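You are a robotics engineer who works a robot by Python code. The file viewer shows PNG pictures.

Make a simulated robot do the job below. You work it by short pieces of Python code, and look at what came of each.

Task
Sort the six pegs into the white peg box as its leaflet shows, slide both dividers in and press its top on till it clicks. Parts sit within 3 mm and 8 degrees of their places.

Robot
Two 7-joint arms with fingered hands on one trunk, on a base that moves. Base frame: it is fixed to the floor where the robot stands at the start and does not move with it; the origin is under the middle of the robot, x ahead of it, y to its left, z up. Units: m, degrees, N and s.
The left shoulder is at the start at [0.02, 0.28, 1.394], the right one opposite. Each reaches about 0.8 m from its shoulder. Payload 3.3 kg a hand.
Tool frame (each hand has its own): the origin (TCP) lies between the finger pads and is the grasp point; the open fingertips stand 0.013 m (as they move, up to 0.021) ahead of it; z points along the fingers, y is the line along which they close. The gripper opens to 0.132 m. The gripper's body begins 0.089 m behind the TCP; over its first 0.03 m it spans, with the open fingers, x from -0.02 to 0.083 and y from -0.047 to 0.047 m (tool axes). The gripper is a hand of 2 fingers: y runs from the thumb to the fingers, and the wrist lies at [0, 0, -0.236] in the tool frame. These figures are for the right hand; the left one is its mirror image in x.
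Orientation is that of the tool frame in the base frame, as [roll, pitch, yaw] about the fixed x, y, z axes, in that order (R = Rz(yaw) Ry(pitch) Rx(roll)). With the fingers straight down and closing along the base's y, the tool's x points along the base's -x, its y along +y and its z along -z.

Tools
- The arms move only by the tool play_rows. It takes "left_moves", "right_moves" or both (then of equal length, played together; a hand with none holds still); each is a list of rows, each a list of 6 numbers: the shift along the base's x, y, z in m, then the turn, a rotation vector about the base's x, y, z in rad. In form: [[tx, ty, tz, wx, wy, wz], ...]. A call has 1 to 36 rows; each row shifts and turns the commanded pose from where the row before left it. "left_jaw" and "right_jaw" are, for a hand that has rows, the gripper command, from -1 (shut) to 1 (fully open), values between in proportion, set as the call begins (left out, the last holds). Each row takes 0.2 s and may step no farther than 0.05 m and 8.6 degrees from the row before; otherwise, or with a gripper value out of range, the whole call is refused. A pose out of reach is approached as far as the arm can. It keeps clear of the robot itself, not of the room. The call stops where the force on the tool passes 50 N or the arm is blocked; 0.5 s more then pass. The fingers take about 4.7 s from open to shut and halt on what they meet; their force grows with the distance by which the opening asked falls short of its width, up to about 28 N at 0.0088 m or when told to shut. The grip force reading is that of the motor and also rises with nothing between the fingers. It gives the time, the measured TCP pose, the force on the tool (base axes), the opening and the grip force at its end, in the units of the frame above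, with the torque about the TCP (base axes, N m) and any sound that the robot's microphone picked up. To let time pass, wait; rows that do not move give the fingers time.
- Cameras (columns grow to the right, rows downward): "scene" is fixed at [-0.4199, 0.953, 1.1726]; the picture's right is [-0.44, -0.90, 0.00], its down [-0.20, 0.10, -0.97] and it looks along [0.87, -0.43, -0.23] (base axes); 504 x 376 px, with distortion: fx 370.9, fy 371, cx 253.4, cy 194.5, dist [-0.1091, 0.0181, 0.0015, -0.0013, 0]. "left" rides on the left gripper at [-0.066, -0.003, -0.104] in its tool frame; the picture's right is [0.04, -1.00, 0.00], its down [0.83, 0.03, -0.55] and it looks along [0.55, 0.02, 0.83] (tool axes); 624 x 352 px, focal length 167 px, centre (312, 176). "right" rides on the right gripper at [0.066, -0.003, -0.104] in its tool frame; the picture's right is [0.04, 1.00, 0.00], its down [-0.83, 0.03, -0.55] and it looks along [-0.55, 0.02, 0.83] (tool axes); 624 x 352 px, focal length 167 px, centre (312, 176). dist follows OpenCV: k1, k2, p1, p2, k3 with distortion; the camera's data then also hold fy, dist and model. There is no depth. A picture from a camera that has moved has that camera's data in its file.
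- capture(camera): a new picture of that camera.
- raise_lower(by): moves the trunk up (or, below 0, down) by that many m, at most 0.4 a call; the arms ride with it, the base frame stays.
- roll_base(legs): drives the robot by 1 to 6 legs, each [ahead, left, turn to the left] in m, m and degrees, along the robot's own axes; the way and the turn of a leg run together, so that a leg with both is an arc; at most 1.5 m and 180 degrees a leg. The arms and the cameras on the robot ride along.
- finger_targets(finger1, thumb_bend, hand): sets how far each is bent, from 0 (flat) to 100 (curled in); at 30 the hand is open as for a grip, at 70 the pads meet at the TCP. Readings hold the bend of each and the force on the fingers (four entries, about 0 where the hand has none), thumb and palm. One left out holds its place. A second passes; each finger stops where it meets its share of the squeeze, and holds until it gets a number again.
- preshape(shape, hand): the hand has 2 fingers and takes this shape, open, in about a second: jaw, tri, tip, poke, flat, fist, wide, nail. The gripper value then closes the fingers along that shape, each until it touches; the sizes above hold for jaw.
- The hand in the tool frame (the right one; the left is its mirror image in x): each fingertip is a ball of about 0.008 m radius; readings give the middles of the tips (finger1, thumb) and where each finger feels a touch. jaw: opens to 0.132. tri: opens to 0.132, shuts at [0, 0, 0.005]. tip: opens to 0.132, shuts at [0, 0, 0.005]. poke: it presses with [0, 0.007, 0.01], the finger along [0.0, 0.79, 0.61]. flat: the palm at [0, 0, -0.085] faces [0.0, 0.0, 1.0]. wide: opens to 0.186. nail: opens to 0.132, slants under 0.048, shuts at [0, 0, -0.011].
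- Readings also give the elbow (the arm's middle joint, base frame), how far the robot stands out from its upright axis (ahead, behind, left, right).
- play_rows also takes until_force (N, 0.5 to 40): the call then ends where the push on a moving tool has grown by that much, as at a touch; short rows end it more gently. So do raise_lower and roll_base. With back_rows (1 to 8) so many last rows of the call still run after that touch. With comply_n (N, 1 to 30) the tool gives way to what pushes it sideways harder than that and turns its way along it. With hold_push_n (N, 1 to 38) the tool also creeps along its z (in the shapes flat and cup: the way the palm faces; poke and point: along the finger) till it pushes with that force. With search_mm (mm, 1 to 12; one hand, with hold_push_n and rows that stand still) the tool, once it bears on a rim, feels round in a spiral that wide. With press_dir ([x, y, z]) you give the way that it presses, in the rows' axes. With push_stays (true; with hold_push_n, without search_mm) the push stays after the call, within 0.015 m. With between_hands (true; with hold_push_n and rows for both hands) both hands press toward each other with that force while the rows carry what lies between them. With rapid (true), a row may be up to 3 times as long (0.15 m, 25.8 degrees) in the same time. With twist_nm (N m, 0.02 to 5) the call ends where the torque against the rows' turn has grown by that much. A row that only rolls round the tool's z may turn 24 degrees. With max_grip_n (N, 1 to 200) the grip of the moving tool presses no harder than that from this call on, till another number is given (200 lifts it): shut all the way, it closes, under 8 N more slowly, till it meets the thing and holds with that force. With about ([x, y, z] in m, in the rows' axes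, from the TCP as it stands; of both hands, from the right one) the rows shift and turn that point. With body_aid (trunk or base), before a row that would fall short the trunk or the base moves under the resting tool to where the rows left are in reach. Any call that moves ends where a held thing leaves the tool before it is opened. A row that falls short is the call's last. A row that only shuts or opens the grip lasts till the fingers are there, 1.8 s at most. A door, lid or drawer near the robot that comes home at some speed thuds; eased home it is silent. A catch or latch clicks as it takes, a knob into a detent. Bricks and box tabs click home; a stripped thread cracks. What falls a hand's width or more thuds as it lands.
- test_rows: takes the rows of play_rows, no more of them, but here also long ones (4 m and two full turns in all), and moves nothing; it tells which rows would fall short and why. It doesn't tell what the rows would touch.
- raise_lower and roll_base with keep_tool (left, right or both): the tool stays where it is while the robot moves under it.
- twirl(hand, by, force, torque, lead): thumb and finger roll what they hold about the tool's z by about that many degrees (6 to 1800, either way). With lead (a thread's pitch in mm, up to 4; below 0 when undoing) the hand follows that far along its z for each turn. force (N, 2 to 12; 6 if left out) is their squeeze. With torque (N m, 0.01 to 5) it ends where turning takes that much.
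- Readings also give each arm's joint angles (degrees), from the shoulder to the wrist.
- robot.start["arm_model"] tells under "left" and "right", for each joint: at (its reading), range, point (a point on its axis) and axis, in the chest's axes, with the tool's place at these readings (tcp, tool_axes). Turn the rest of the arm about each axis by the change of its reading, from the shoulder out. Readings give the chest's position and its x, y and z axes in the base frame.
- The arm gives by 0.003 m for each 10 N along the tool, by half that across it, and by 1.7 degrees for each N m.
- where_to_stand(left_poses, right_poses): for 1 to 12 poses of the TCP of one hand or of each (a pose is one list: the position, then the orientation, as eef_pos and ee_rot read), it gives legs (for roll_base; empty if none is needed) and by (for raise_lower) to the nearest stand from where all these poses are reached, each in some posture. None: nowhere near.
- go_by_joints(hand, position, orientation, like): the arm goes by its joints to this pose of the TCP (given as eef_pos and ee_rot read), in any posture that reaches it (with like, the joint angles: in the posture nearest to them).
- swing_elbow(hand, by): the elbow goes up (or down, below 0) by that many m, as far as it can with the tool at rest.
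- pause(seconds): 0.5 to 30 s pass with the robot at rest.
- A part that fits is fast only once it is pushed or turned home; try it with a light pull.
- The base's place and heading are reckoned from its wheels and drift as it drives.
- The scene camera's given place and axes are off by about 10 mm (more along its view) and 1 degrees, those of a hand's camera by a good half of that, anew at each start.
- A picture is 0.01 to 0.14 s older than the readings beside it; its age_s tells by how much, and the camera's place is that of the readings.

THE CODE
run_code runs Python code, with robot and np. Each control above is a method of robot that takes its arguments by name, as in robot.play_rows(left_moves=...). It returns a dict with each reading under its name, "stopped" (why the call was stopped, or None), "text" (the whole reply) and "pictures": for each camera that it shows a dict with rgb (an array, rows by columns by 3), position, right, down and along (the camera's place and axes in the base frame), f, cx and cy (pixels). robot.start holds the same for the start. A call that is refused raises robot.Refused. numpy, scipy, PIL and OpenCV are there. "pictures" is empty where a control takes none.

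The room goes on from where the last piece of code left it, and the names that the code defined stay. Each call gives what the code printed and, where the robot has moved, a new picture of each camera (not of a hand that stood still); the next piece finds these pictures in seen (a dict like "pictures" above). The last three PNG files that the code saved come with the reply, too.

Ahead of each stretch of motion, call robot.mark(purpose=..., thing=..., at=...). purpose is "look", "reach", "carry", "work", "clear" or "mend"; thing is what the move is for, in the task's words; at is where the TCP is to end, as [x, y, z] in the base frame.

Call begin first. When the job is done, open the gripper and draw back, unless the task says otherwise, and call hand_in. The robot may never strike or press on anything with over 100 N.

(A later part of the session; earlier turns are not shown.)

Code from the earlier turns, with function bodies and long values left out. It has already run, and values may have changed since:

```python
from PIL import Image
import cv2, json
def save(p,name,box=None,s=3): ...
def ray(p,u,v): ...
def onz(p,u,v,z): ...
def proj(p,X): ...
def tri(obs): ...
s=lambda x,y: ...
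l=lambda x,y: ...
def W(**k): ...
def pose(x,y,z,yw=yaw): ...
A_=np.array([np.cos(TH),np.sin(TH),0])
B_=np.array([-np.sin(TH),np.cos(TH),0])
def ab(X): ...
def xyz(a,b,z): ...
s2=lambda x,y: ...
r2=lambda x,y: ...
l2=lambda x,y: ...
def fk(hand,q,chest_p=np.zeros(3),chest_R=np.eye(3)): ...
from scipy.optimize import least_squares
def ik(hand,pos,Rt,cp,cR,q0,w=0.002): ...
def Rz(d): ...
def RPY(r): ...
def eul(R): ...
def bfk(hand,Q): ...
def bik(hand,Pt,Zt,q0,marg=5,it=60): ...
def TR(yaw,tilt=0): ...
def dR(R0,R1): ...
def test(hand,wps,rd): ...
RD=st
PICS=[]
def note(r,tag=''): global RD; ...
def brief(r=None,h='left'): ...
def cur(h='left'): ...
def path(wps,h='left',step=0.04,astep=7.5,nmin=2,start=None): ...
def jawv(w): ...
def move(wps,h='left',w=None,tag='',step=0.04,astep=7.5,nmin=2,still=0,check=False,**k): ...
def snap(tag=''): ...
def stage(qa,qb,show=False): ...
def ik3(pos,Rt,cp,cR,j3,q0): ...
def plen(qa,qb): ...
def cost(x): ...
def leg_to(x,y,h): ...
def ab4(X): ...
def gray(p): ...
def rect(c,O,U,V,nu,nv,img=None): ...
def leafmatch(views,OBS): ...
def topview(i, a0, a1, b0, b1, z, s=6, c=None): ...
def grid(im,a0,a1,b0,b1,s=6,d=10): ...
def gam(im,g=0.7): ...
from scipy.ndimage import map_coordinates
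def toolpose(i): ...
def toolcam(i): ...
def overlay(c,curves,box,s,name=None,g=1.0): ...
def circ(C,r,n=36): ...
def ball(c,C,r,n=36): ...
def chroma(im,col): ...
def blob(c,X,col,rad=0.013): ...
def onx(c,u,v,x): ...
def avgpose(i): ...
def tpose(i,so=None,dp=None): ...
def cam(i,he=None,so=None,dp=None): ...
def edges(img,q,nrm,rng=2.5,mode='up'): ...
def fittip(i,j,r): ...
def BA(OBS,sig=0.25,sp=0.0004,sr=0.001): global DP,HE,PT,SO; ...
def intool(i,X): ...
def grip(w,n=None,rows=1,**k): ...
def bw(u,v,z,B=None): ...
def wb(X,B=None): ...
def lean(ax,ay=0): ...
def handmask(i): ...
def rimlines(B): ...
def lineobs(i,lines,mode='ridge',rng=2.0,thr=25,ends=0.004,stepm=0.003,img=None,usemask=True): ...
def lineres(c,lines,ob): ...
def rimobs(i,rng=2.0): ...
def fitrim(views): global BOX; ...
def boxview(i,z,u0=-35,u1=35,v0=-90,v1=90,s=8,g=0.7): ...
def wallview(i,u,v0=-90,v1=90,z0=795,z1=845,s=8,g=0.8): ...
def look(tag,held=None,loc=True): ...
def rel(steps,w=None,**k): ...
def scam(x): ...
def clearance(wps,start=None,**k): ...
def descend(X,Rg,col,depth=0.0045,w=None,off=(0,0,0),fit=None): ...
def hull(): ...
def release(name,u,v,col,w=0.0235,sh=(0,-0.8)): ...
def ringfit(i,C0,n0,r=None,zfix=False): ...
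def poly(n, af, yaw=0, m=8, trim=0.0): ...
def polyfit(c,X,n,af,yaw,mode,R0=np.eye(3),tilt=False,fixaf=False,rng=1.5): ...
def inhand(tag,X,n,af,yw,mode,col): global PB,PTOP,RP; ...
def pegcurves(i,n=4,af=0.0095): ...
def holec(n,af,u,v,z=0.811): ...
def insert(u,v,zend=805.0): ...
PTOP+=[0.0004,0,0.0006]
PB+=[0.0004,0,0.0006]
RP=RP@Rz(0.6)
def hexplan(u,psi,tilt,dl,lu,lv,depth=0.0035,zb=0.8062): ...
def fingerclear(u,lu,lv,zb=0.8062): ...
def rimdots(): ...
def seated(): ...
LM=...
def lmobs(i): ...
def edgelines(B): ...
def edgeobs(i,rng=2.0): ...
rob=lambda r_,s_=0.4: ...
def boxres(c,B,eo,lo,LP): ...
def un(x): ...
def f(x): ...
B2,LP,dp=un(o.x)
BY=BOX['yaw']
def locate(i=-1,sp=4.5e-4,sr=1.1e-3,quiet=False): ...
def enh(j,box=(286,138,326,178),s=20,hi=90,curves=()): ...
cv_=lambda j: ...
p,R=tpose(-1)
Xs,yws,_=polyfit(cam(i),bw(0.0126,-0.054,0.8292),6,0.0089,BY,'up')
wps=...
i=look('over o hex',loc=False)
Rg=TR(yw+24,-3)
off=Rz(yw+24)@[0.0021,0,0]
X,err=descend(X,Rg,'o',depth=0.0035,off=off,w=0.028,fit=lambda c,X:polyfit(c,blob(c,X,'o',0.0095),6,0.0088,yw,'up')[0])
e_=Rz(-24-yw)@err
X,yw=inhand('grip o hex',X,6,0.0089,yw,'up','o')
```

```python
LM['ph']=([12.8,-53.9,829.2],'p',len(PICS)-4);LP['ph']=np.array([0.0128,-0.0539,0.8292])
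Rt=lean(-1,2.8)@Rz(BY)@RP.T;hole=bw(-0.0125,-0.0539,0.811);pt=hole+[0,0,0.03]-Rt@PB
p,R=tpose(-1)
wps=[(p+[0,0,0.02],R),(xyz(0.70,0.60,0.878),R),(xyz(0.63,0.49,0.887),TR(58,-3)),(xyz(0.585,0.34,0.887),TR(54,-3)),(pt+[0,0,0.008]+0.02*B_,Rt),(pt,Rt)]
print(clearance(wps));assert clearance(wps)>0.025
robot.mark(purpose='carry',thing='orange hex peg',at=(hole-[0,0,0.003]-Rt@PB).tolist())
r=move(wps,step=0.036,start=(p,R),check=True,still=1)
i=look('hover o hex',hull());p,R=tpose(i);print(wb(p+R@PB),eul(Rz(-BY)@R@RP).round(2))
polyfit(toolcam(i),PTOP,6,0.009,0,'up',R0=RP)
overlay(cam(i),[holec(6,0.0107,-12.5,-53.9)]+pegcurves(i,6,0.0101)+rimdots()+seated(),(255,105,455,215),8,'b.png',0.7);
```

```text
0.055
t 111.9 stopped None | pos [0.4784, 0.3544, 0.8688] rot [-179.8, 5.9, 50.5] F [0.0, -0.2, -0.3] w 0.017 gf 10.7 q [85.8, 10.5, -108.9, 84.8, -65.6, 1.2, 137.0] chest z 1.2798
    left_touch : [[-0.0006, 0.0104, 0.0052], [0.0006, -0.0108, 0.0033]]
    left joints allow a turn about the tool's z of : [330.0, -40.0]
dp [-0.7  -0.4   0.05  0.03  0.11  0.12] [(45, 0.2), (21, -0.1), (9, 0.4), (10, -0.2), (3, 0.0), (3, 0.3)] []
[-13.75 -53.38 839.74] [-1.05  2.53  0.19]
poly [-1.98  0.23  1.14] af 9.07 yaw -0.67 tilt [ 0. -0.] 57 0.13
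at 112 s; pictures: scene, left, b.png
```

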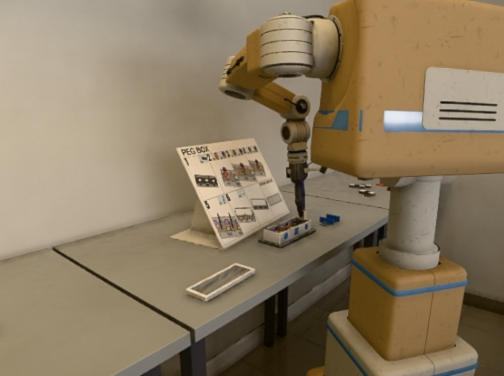

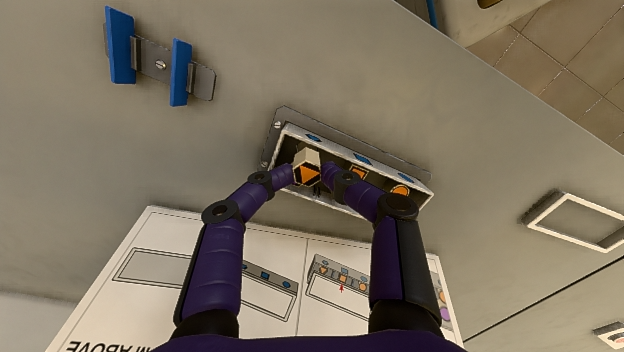

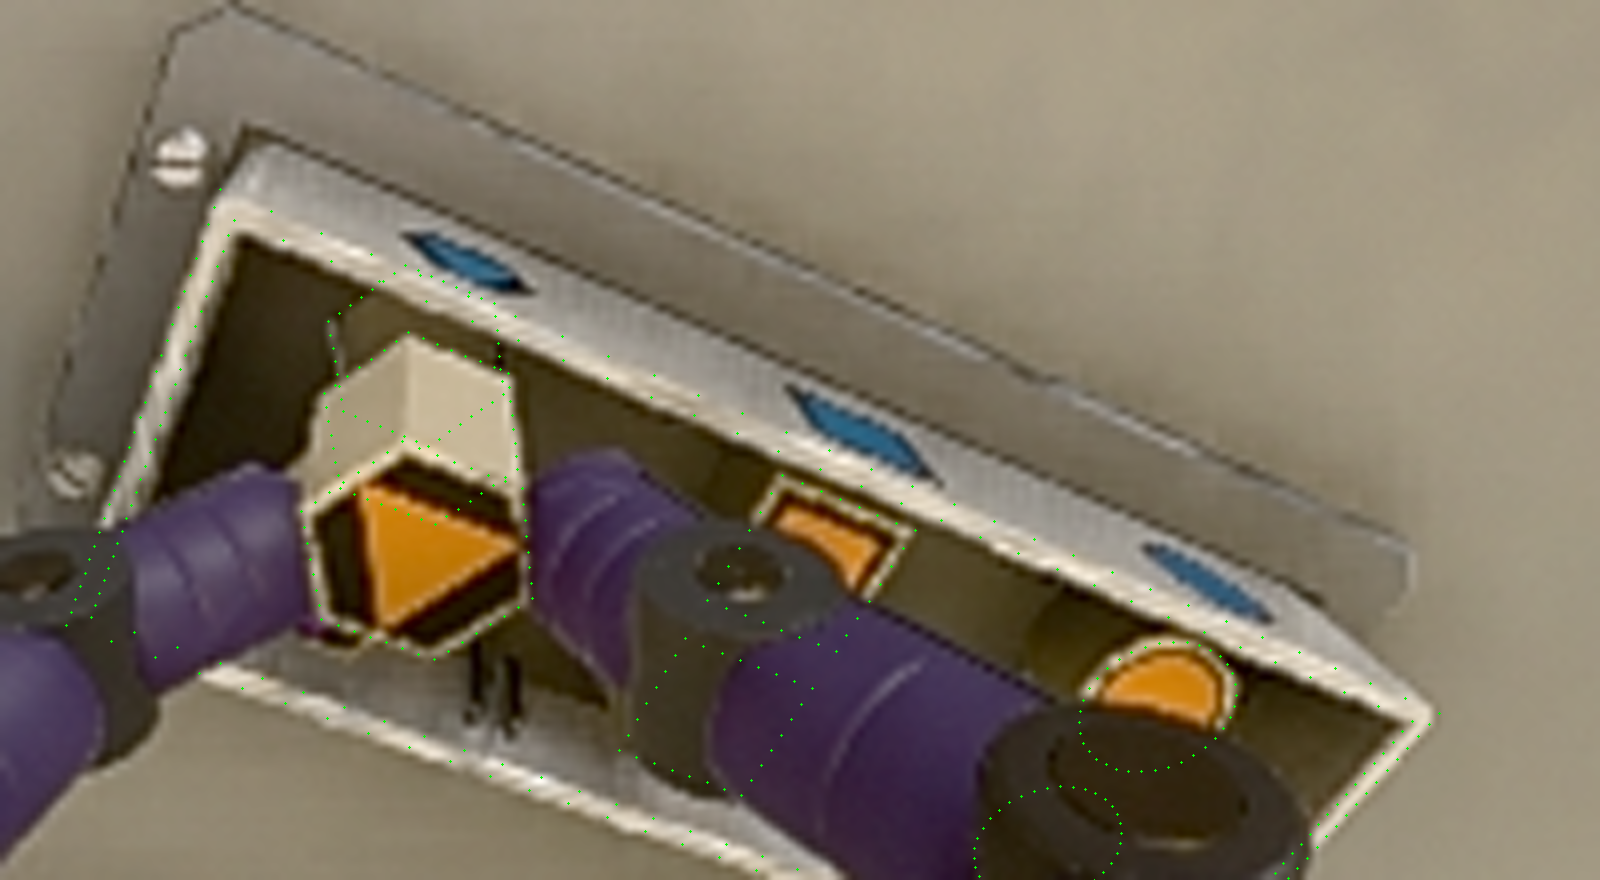

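```python
insert(-12.45,-53.95,807.0)
print(RD['left_wrist_torque'],RD['left_finger forces'])
polyfit(toolcam(-1),PTOP,6,0.009,0,'up',R0=RP)
cv_=lambda j:[holec(6,0.0107,-12.5,-53.95),pegcurves(j,6,0.0102)[1]];N=len(PICS)
Image.fromarray(np.hstack([enh(j,curves=cv_(j),hi=140) for j in (N-2,N-1)])).save('b.png')
overlay(cam(-1),[holec(6,0.0107,-12.5,-53.9)]+pegcurves(-1,6,0.0101)[:1],(245,120,385,215),9,'a.png',0.7);
```

```text
t 112.9 stopped None | pos [0.4797, 0.3539, 0.8452] rot [-179.7, 5.9, 50.4] F [-0.4, -0.1, 0.7] w 0.017 gf 9.9 q [82.7, 9.4, -110.4, 80.9, -63.4, 0.0, 134.4] chest z 1.2798
    left_touch : [[-0.0005, 0.0103, 0.0048], [0.0003, -0.01, 0.0044]]
    left joints allow a turn about the tool's z of : [320.0, -50.0]
dp [-0.59 -0.35 -0.44 -0.16  0.02  0.18] [(23, 0.1), (28, 0.1), (6, 0.2), (7, -0.1), (5, -0.4), (6, 0.0)] []
[-13.09 -53.63 815.1 ]
t 114.8 stopped stopped in row 5 (left hand): the force on the tool changed by as much as was asked; the commanded pose now lies on the row's line, as far along as the tool got | pos [0.4807, 0.3529, 0.8374] rot [-179.8, 5.9, 50.4] F [-0.9, 0.7, 1.3] w 0.0171 gf 9.7 q [81.8, 9.1, -110.8, 79.5, -62.6, -0.3, 133.4] chest z 1.2798
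    left_touch : [[-0.0013, 0.0116, 0.0046], [-0.0011, -0.0112, 0.0049]]
    left joints allow a turn about the tool's z of : [320.0, -50.0]
    stopped in row 5 (left hand) : the force on the tool changed by as much as was asked; the commanded pose now lies on the row's line, as far along as the tool got
dp [-1.31  0.81  0.02  0.24  0.17  0.32] [(17, 0.2), (27, 0.2), (4, 0.7), (6, 0.6), (7, 0.5), (8, 0.3)] []
[-11.8  -53.21 807.81]
[-0.04, -0.05, 0.03] [10.8, 0.1, 0.0, 0.0, 9.5, 0.0]
poly [-1.99  0.04  1.14] af 9.07 yaw -1.28 tilt [-0. -0.] 60 0.15
at 115 s; pictures: scene, left, b.png, a.png
```

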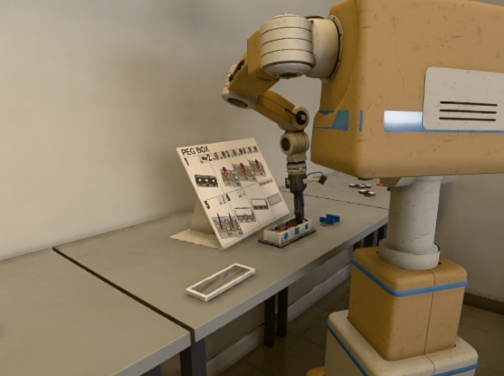

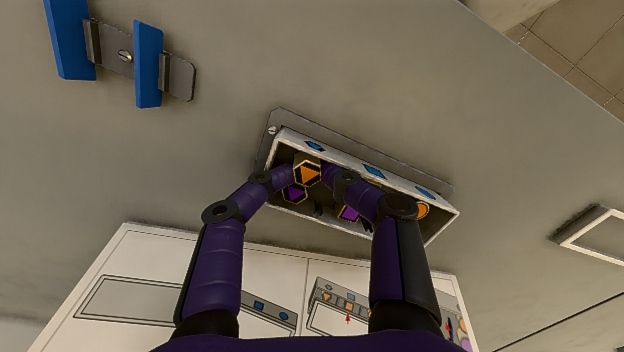

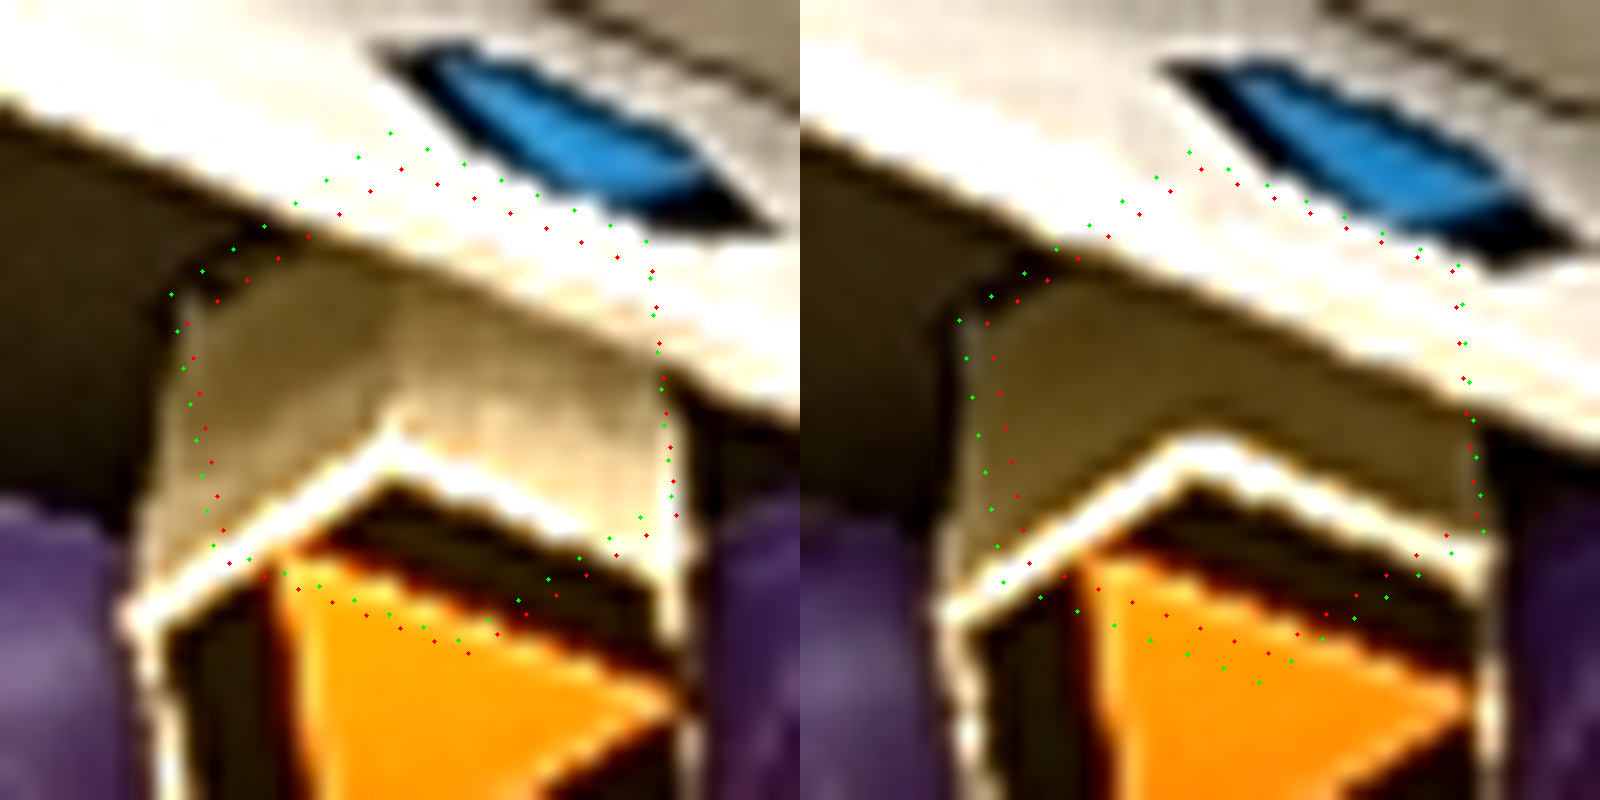

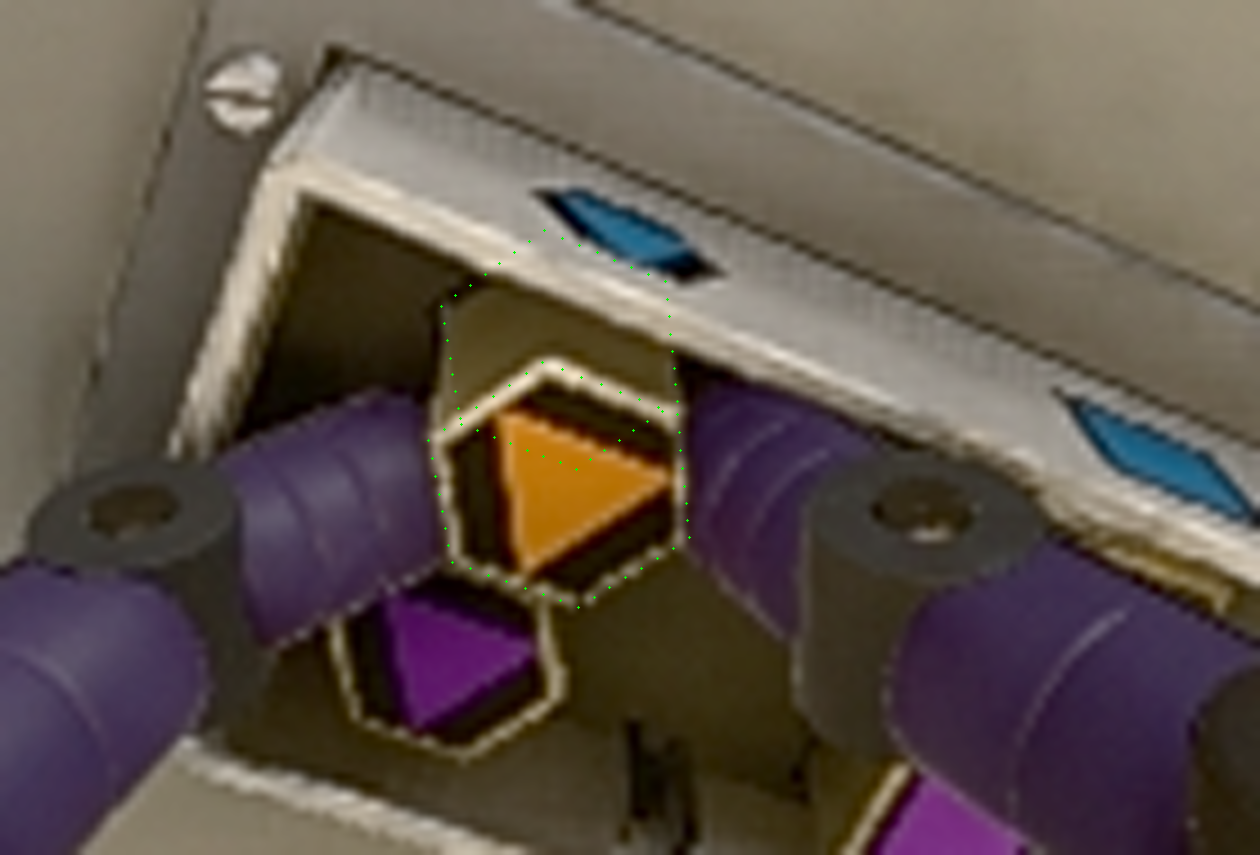

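```python
p,R=tpose(-1);robot.mark(purpose='clear',thing='orange hex peg',at=(p+[0,0,0.035]).tolist())
r=rel([(0,0,0.3),(0,0,0.3),(0,0,0)],w=0.0235);print(r['left_fingertips'],r['left_finger forces'])
i=look('rel o hex',hull())
Xs,yws,_=polyfit(cam(i),blob(cam(i),bw(-0.0126,-0.054,0.8292),'o',0.011),6,0.0089,BY,'up');print(wb(Xs),yws-BY)
overlay(cam(-1),[holec(6,0.0102,-12.5,-54,0.8292)],(245,120,385,215),8,'a.png',0.7)
if np.abs(wb(Xs)[:2]-[-12.5,-54]).max()<1.2:
    rel([(0.3,0,5),(0,0,13),(0,0,17)])
    i=look('above o hex');Xs,yws,_=polyfit(cam(i),bw(-0.0126,-0.054,0.8292),6,0.0089,BY,'up');print(wb(Xs),yws-BY)
    overlay(cam(-1),[holec(6,0.0102,u,-54,0.8292) for u in (-12.5,12.7)],(245,110,385,205),9,'b.png',0.7)
```

```text
t 116.3 stopped None | pos [0.48, 0.3537, 0.838] rot [-179.8, 5.9, 50.5] F [0.9, 0.6, 2.6] w 0.0239 gf 0.1 q [81.9, 9.1, -110.7, 79.7, -62.8, -0.4, 133.6] chest z 1.2798
    left_touch : [[-0.0022, 0.027, 0.002], [-0.0023, -0.0216, 0.0068]]
    left joints allow a turn about the tool's z of : [320.0, -50.0]
[[0.0004, 0.0178, 0.0038], [-0.0007, -0.0179, 0.0047]] [3.9, 0.1, 0.0, 0.0, 3.6, 0.1]
dp [-0.22  0.72  0.01  0.02  0.    0.01] [(17, -0.0), (29, -0.0), (5, 0.5), (6, 0.2), (6, 0.3), (7, -0.2)] []
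poly [480.76 355.99 829.2 ] af 9.66 yaw 23.77 tilt [-0.  0.] 60 0.15
[ -6.92 -50.82 829.2 ] -0.7063905465464124
at 116 s; pictures: scene, left, a.png
```

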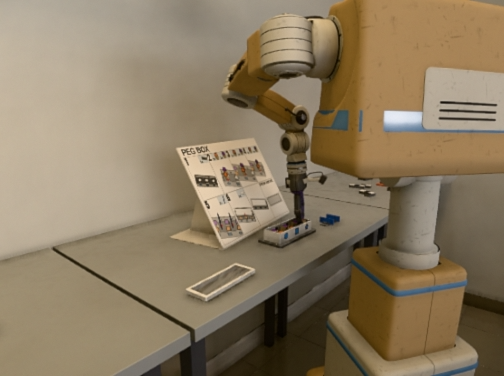

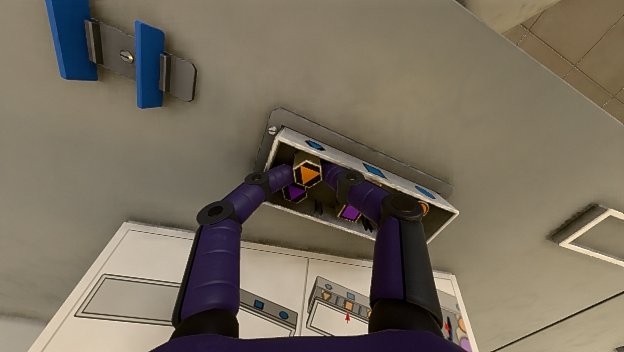

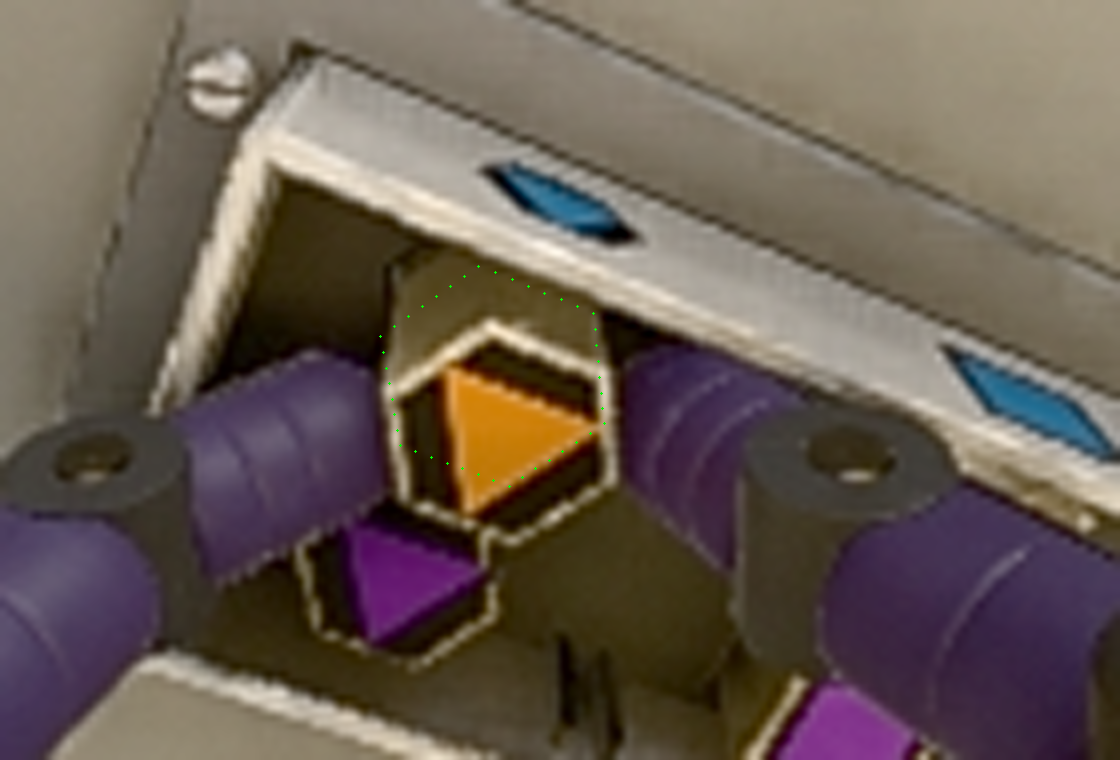

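```python
r=rel([(0,0,1),(0,0,1),(0,0,1),(0,0,0)]);print(r['left_fingertips'],r['left_finger forces'])
i=look('rel o hex',hull())
Xs,yws,_=polyfit(cam(i),blob(cam(i),bw(-0.0100,-0.053,0.8292),'o',0.012),6,0.0089,BY,'up');print(wb(Xs),yws-BY)
overlay(cam(-1),[holec(6,0.0102,-12.5,-54,0.8292)],(245,120,385,215),8,'a.png',0.7)
if np.abs(wb(Xs)[:2]-[-12.5,-54]).max()<1.2:
    rel([(0.3,0,5),(0,0,12),(0,0,15)])
    i=look('above o hex');Xs,yws,_=polyfit(cam(i),bw(-0.0126,-0.054,0.8292),6,0.0089,BY,'up');print(wb(Xs),yws-BY)
    overlay(cam(-1),[holec(6,0.0102,u,-54,0.8292) for u in (-12.5,12.7)],(245,110,385,205),9,'b.png',0.7)
```

```text
t 117.6 stopped None | pos [0.48, 0.3537, 0.8418] rot [-179.8, 5.9, 50.4] F [0.2, 0.4, 2.6] w 0.0221 gf 0.1 q [82.2, 9.4, -110.4, 80.3, -63.2, -0.3, 133.8] chest z 1.2798
    left_touch : [[-0.0014, 0.0304, 0.0046], [-0.0037, -0.0248, 0.0099]]
    left joints allow a turn about the tool's z of : [320.0, -50.0]
[[0.0001, 0.0205, 0.0045], [0.0004, -0.0197, 0.0054]] [1.5, 0.0, 0.1, 0.1, 3.4, 0.0]
dp [-0.58  0.74 -0.11 -0.08 -0.03  0.3 ] [(23, 0.1), (29, 0.0), (5, 0.8), (6, 0.4), (5, 0.2), (6, -0.0)] []
poly [477.24 350.53 829.2 ] af 8.83 yaw 23.45 tilt [0. 0.] 55 0.11
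[-12.39 -54.33 829.2 ] -1.0260316999480636
t 118.6 stopped None | pos [0.4801, 0.3543, 0.8712] rot [-179.8, 5.9, 50.4] F [0.5, -0.4, 0.6] w 0.0246 gf 0.2 q [85.6, 10.8, -107.6, 84.5, -66.8, 0.9, 136.4] chest z 1.2798
    left joints allow a turn about the tool's z of : [330.0, -40.0]
dp [-0.05  0.34  0.08  0.05 -0.05  0.18] [(52, -0.0), (21, -0.1), (10, 0.3), (11, -0.0), (3, -0.1), (3, 0.0)] []
poly [477.19 350.79 829.2 ] af 8.77 yaw 23.69 tilt [-0.  0.] 60 0.16
[-12.33 -54.07 829.2 ] -0.7838990648454995
at 119 s; pictures: scene, left, a.png, b.png
```

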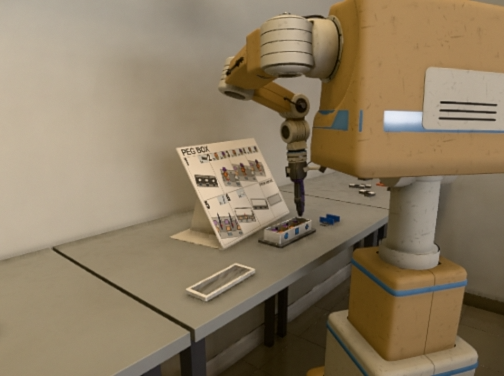

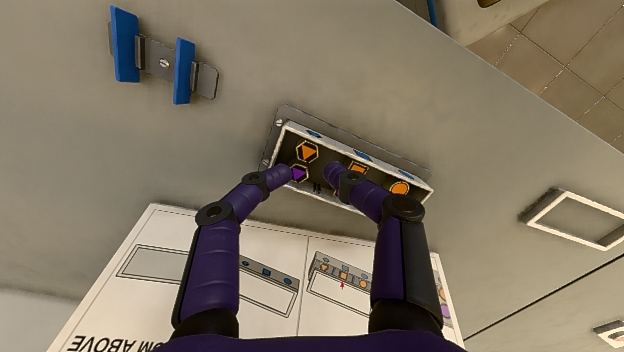

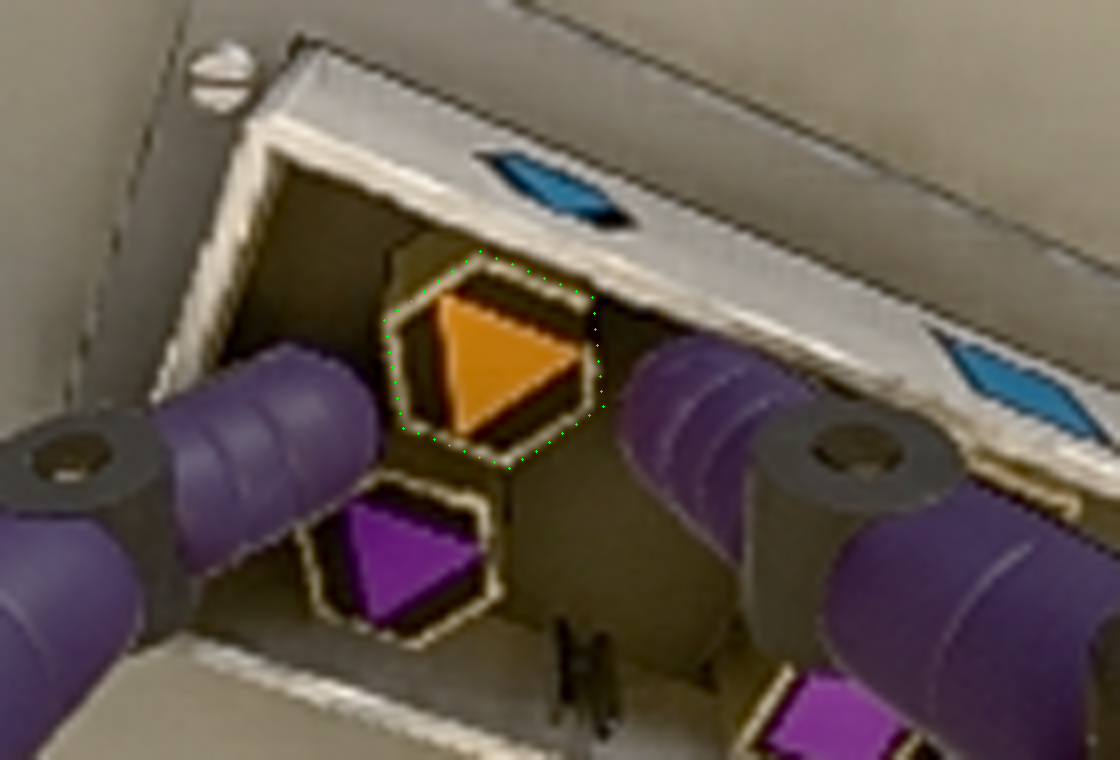

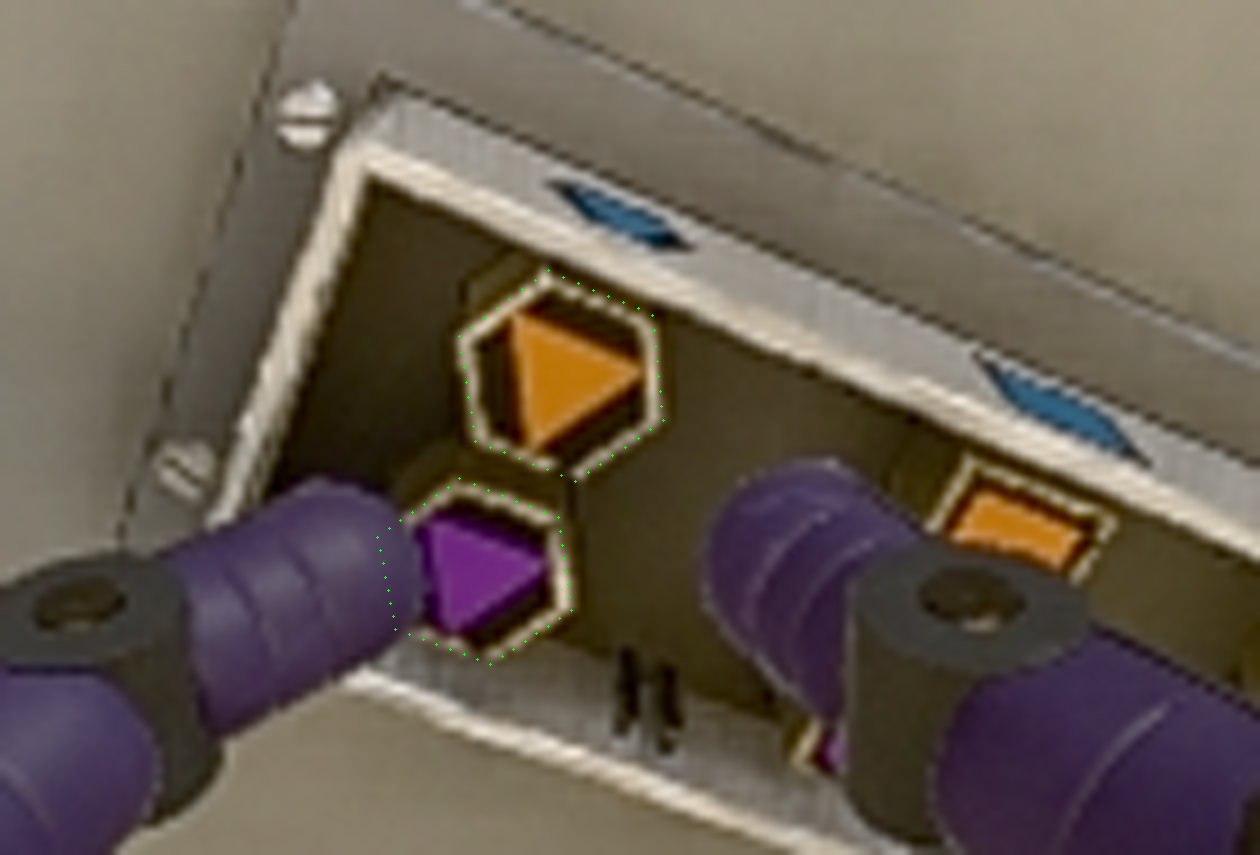

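```python
LM['oh']=([-12.35,-54.1,829.2],'o',len(PICS)-1);LP['oh']=np.array([-0.01235,-0.0541,0.8292])
tags=[e['tag'] for e in PICS];print(list(enumerate(tags))[39:])
def blueness(c):
    f=c['rgb'].astype(np.float32);return f[...,2]-f[...,0]
SG=np.array([[a,b,c_] for a in (-1,1) for b in (-1,1) for c_ in (-1,0)])
def divcorners(C,yaw,roll,dims,pitch=0):  # C = middle of the top edge
    return (SG*[dims[0]/2,dims[1]/2,dims[2]])@RPY([roll,pitch,yaw]).T+C
def silobs(c,K,mask=None,rng=3,img=None):
    q=proj(c,K);h=cv2.convexHull(q.astype(np.float32),returnPoints=False).ravel();out=[];bl=blueness(c);g=c['rgb'][...,0].astype(np.float32)
    for a,b in zip(h,np.roll(h,-1)):
        d=q[b]-q[a];Ln=np.linalg.norm(d)
        if Ln<2.5: continue
        n=np.array([-d[1],d[0]])/Ln;n*=np.sign((q[a]-q.mean(0))@n);t=np.arange(2,Ln-1.9,2)/Ln if Ln>5 else np.array([.5]);P_=q[a]+t[:,None]*d
        P_=P_[(P_[:,0]>4)&(P_[:,0]<619)&(P_[:,1]>4)&(P_[:,1]<347)]
        if mask is not None and len(P_): P_=P_[~mask[P_[:,1].round().astype(int),P_[:,0].round().astype(int)]]
        if not len(P_): continue
        E,s_=edges(g,P_,np.tile(n,(len(P_),1)),rng,'down');o_=E+2.5*n;i_=E-1.5*n
        ok=(s_>15)&(map_coordinates(bl,[o_[:,1],o_[:,0]],order=1)<8)&(map_coordinates(bl,[i_[:,1],i_[:,0]],order=1)>8);out.append((a,b,E[ok]))
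    return out
def silres(c,K,ob):
    return np.concatenate([np.zeros(0)]+lineres(c,[(K[a],K[b]) for a,b,_ in ob],[E for _,_,E in ob]))
dv=[2,5,25,28,32,35,39,40,tags.index('hover o hex'),tags.index('rel o hex'),len(PICS)-1]
x=np.array([*xyz(0.563,-0.001,0.821),23.6,0,*xyz(0.563,-0.036,0.821),23.6,0,0.051,0.003,0.02])
KK=lambda x,k:divcorners(x[5*k:5*k+3],x[5*k+3],x[5*k+4],x[10:13])
for it,rn in enumerate((6,4,3,2)):
    ob={(j,k):silobs(cam(j),KK(x,k),handmask(j),rn) for j in dv for k in (0,1)};cs={j:cam(j) for j in dv}
    o=least_squares(lambda y:np.concatenate([rob(silres(cs[j],KK(y,k),v)) for (j,k),v in ob.items()]),x,x_scale=[1e-3]*3+[1,1]+[1e-3]*3+[1,1]+[1e-3]*3,max_nfev=30);x=o.x
    print(len(o.fun),np.std(o.fun).round(2),ab4(x[:3]),x[3:5].round(2),ab4(x[5:8]),x[8:10].round(2),(x[10:]*1e3).round(2))
DV=x.copy()
def wire(K): return [np.linspace(K[a],K[b],14) for a in range(8) for b in range(a+1,8) if (SG[a]!=SG[b]).sum()==1]
overlay(cam(dv[-2]),wire(KK(x,0))+wire(KK(x,1)),(35,0,205,115),8,'a.png')
overlay(cam(28),wire(KK(x,0))+wire(KK(x,1)),(0,55,160,145),8,'b.png')
Image.fromarray(np.vstack([wallview(j,23.8,-45,45,808,838,s=16,g=0.7) for j in (25,39,tags.index('above p hex'))])).save('c.png')
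```

```text
[(39, 'hover p hex'), (40, 'pre'), (41, 'in'), (42, 'in'), (43, 'in'), (44, 'rel p hex'), (45, 'above p hex'), (46, 'over o hex'), (47, 'at'), (48, 'grip o hex'), (49, 'hover o hex'), (50, 'pre'), (51, 'in'), (52, 'rel o hex'), (53, 'rel o hex'), (54, 'above o hex')]
66 0.33 [564.4  36.3 890.8] [23.44 16.98] [563.6  10.2 882.3] [24.99  3.65] [ 51.   -95.49  72.87]
3 0.0 [565.6  36.4 890.8] [24.05 17.12] [565.4  10.4 883.5] [26.44  1.87] [ 49.46 -95.41  71.66]
1 0.0 [565.6  36.4 890.8] [24.05 17.12] [565.4  10.4 883.5] [26.44  1.87] [ 49.46 -95.41  71.66]
2 0.0 [565.6  36.4 890.8] [24.05 17.12] [565.4  10.4 883.5] [26.44  1.87] [ 49.46 -95.41  71.66]
at 119 s; pictures: a.png, b.png, c.png
```

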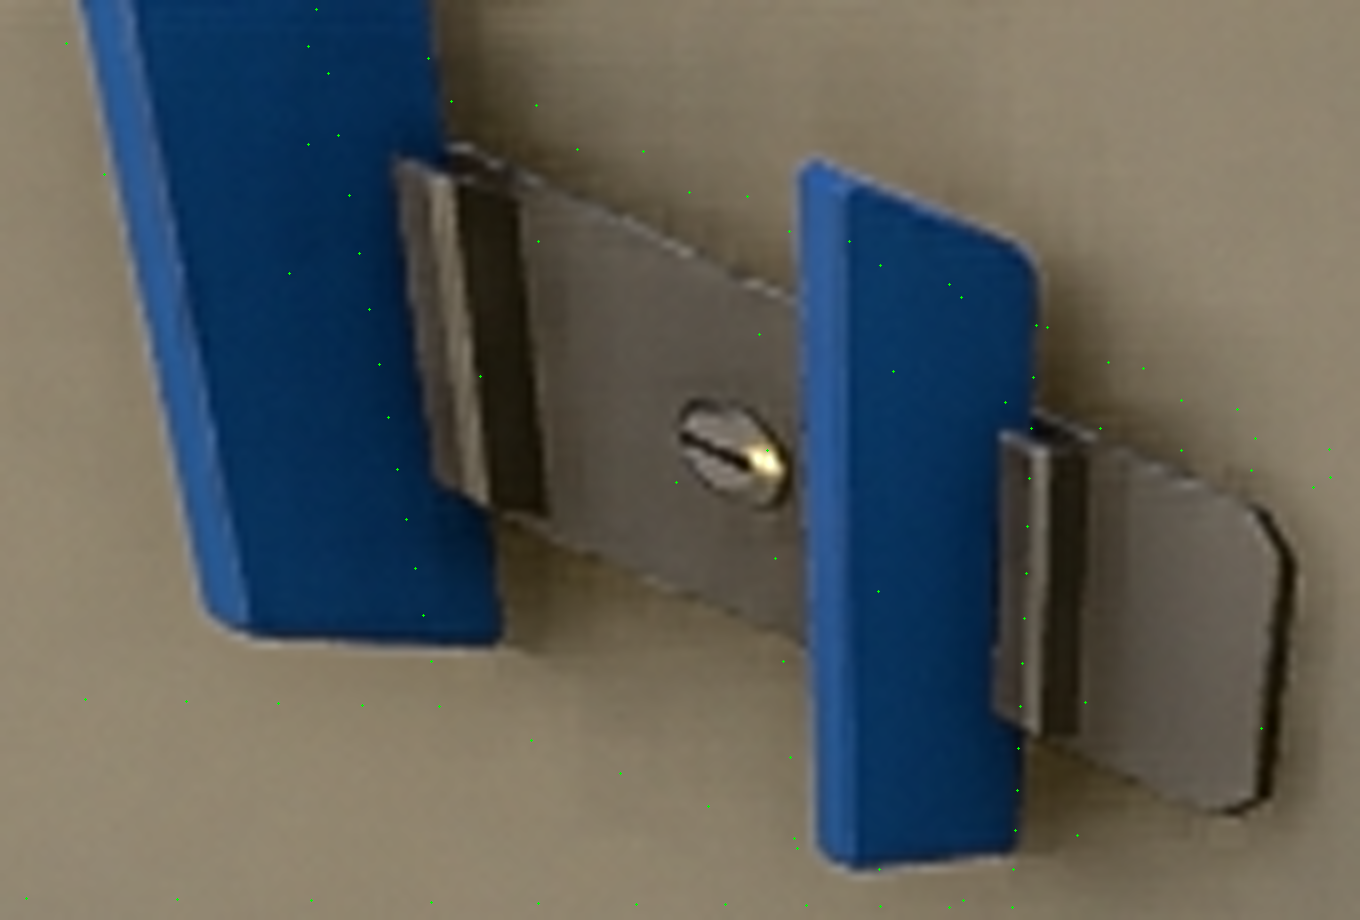

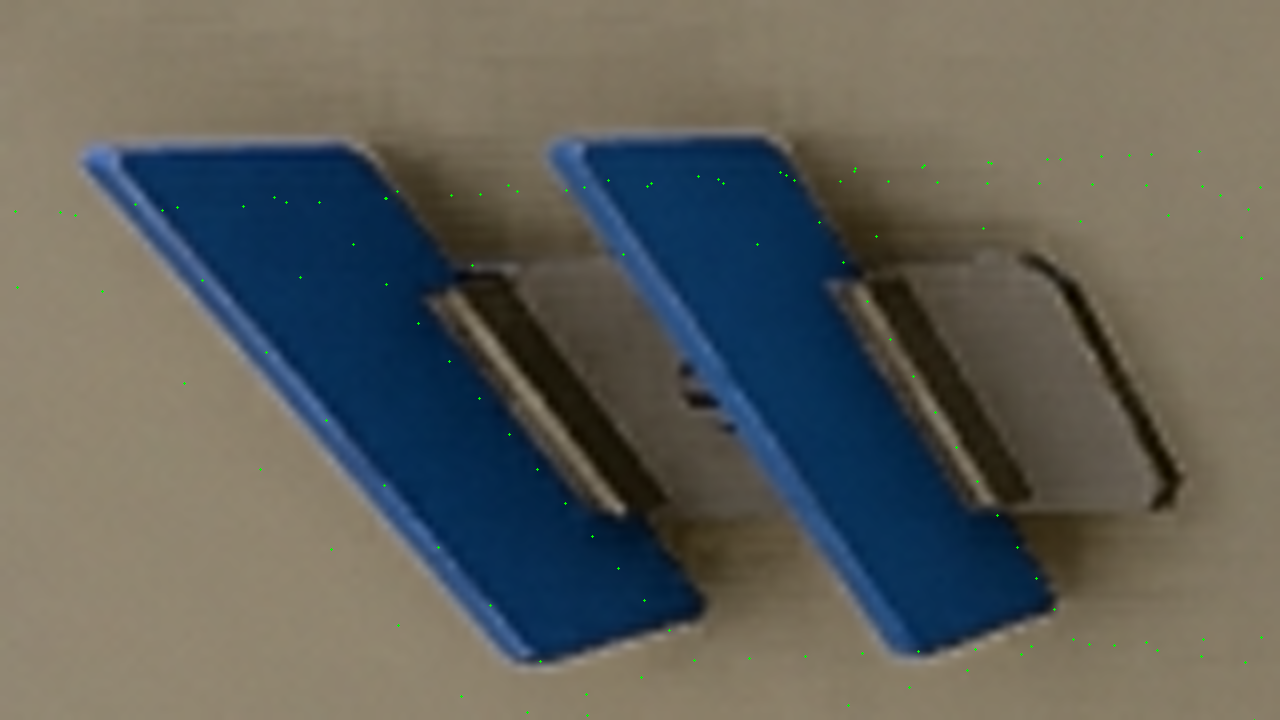

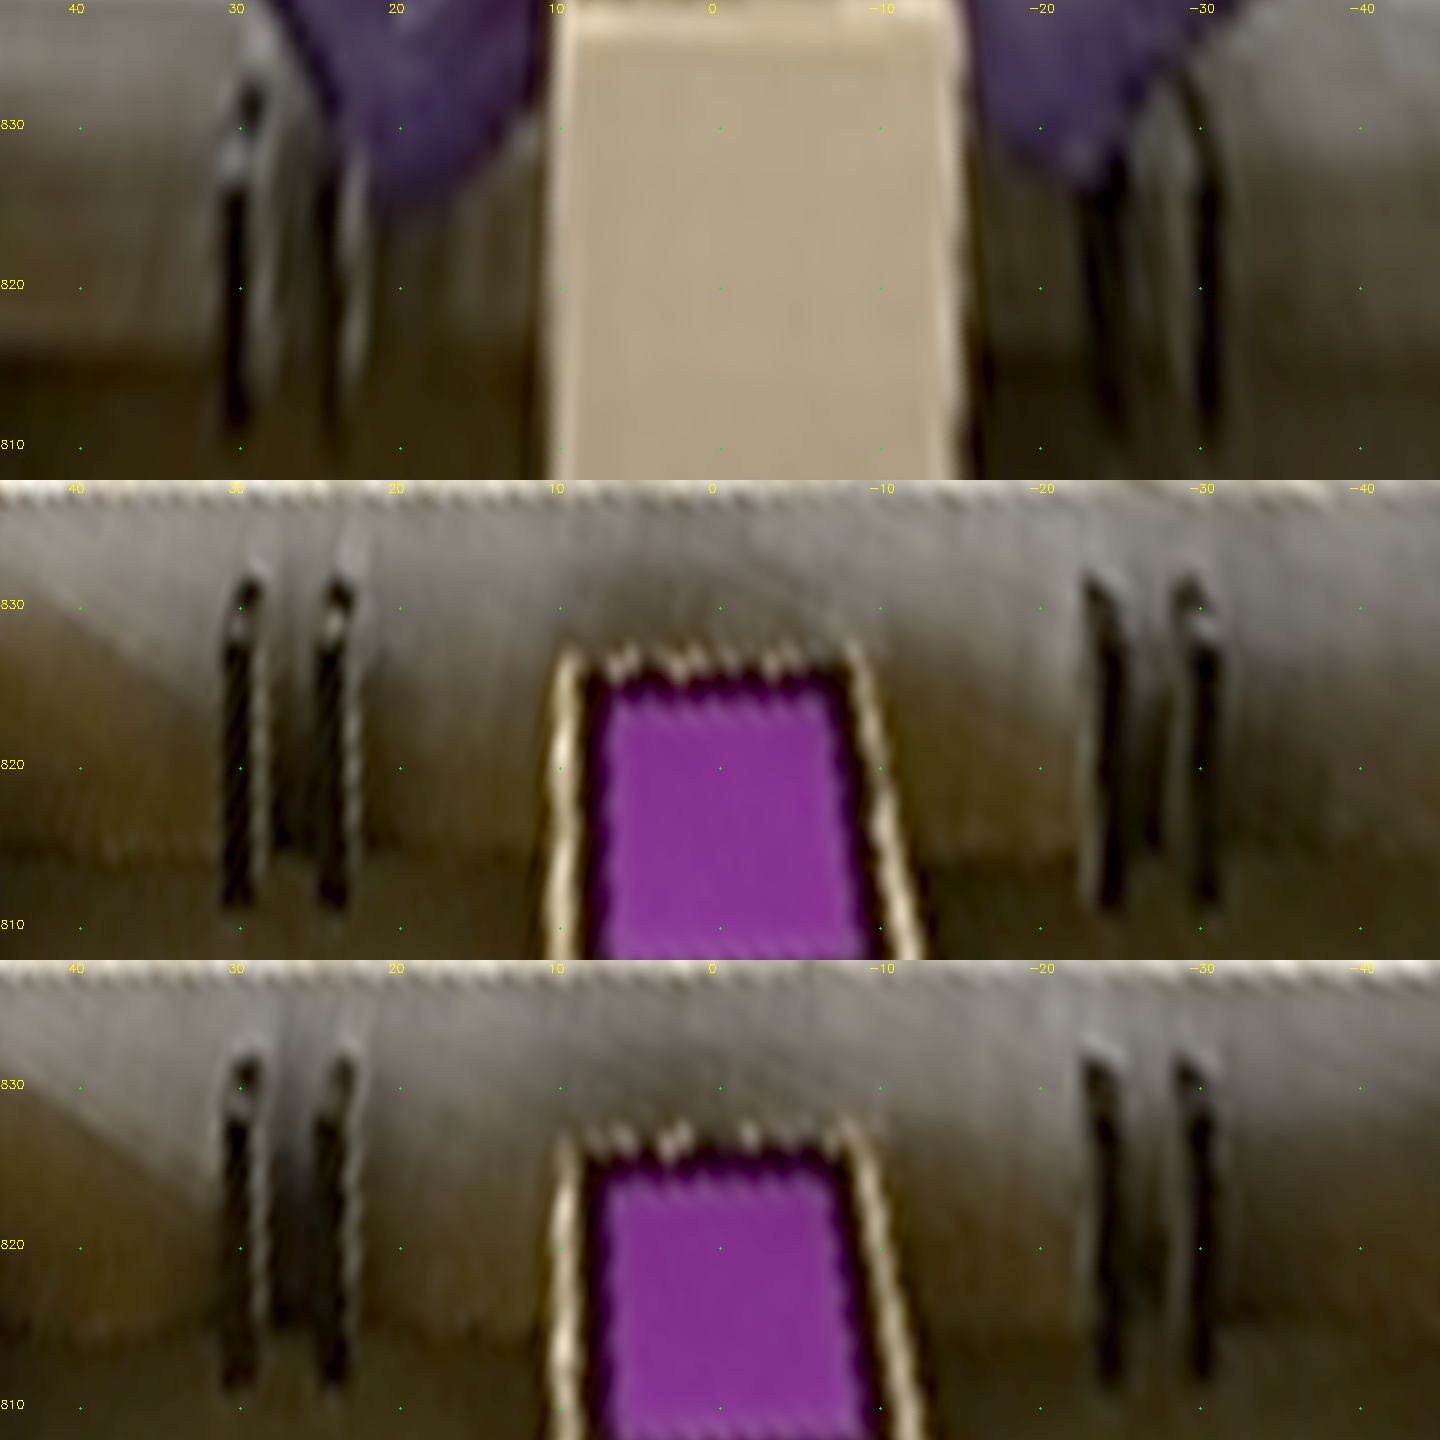

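```python
def silobs(c,K,mask=None,rng=3):
    q=proj(c,K);h=cv2.convexHull(q.astype(np.float32),returnPoints=False).ravel();out=[];bl=blueness(c);g=c['rgb'][...,0].astype(np.float32)
    for a,b in zip(h,np.roll(h,-1)):
        d=q[b]-q[a];Ln=np.linalg.norm(d)
        if Ln<2.5: continue
        n=np.array([-d[1],d[0]])/Ln;n*=np.sign((q[a]-q.mean(0))@n);t=np.arange(3,Ln-2.9,2)/Ln if Ln>7 else np.array([.5]);P_=q[a]+t[:,None]*d
        P_=P_[(P_[:,0]>4)&(P_[:,0]<619)&(P_[:,1]>4)&(P_[:,1]<347)]
        if mask is not None and len(P_): P_=P_[~mask[P_[:,1].round().astype(int),P_[:,0].round().astype(int)]]
        if not len(P_): continue
        E,s_=edges(g,P_,np.tile(n,(len(P_),1)),rng,'up');o_=E+2.5*n;i_=E-1.5*n
        ok=(s_>15)&(map_coordinates(bl,[o_[:,1],o_[:,0]],order=1)<8)&(map_coordinates(bl,[i_[:,1],i_[:,0]],order=1)>8);out.append((a,b,E[ok]))
    return out
x=np.array([*xyz(0.563,-0.001,0.821),23.6,0,*xyz(0.563,-0.036,0.821),23.6,0,0.051,0.003,0.02])
for it,rn in enumerate((6,4,3,2)):
    ob={(j,k):silobs(cam(j),KK(x,k),handmask(j),rn) for j in dv for k in (0,1)};cs={j:cam(j) for j in dv}
    o=least_squares(lambda y:np.concatenate([rob(silres(cs[j],KK(y,k),v)) for (j,k),v in ob.items()]),x,x_scale=[1e-3]*3+[1,1]+[1e-3]*3+[1,1]+[1e-3]*3,max_nfev=30);x=o.x
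    print(len(o.fun),np.std(o.fun).round(2),ab4(x[:3]),x[3:5].round(2),ab4(x[5:8]),x[8:10].round(2),(x[10:]*1e3).round(2))
DV=x.copy()
overlay(cam(dv[-2]),wire(KK(x,0))+wire(KK(x,1)),(35,0,205,115),8,'a.png')
save(PICS[24]['pic'],'b.png',(95,0,305,175),7)
im=[cv2.resize(np.ascontiguousarray(PICS[j]['pic']['rgb'][b[1]:b[1]+100,b[0]:b[0]+150]),None,fx=5,fy=5,interpolation=cv2.INTER_CUBIC) for j,b in ((5,(474,35)),(13,(474,0)),(54,(474,170)),(1,(400,252)))]
Image.fromarray(np.vstack([np.hstack(im[:2]),np.hstack(im[2:])])).save('c.png')
for k in (0,1):
    for tl in (0,10): print(k,tl,test('left',[(x[5*k:5*k+3]+[0,0,0.04],TR(24,tl)),(x[5*k:5*k+3],TR(24,tl))],RD)['text'].split('\n')[0])
```

```text
1008 0.59 [562.3   6.3 821.8] [23.88 -3.91] [562.7 -36.1 822.4] [24.73 -2.23] [50.22  2.88 18.56]
1145 0.63 [562.    7.6 822.3] [24.04 -2.77] [562.6 -36.1 822.5] [24.58 -0.83] [50.11  2.88 18.02]
1117 0.56 [562.    7.6 822.2] [24.12 -2.61] [562.6 -36.2 822.5] [24.62 -0.63] [50.13  2.8  18.21]
1141 0.48 [561.9   7.7 822.6] [24.36 -2.24] [562.6 -35.9 822.6] [24.67 -1.98] [50.09  2.7  18.66]
0 0 left hand would fall short: row 1, 2 (row 1: the arm would meet the robot's body; short by 0.031 m and 6.0 degrees; the last pose is in reach with the trunk moved by -0.5 m; with body_aid the robot looks for a place from which the rows are in reach)
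0 10 left hand would fall short: row 1, 2 (row 1: the arm would meet the robot's body; short by 0.037 m and 9.0 degrees; no clear posture reaches the last pose from here; it does with the base 0.0 m ahead and -0.1 to the left; it does with the tool turned by [-13.0, -6.0, -3.0] degrees about the base axes; with body_aid the robot looks for a place from which the rows are in reach)
1 0 left hand would fall short: row 1, 2 (row 1: the arm would meet the robot's body; short by 0.073 m and 12.0 degrees; no clear posture reaches the last pose from here; it does with the base 0.071 m ahead and -0.071 to the left; it does with the tool turned by [-11.0, -28.0, 0.0] degrees about the base axes; with body_aid the robot looks for a place from which the rows are in reach)
1 10 left hand would fall short: row 1, 2 (row 1: the arm would meet the robot's body; short by 0.077 m and 14.0 degrees; no clear posture reaches the last pose from here; it does with the base 0.0 m ahead and -0.1 to the left; it does with the tool turned by [-10.0, -28.0, -4.0] degrees about the base axes; with body_aid the robot looks for a place from which the rows are in reach)
at 119 s; pictures: scene, a.png, b.png, c.png
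```

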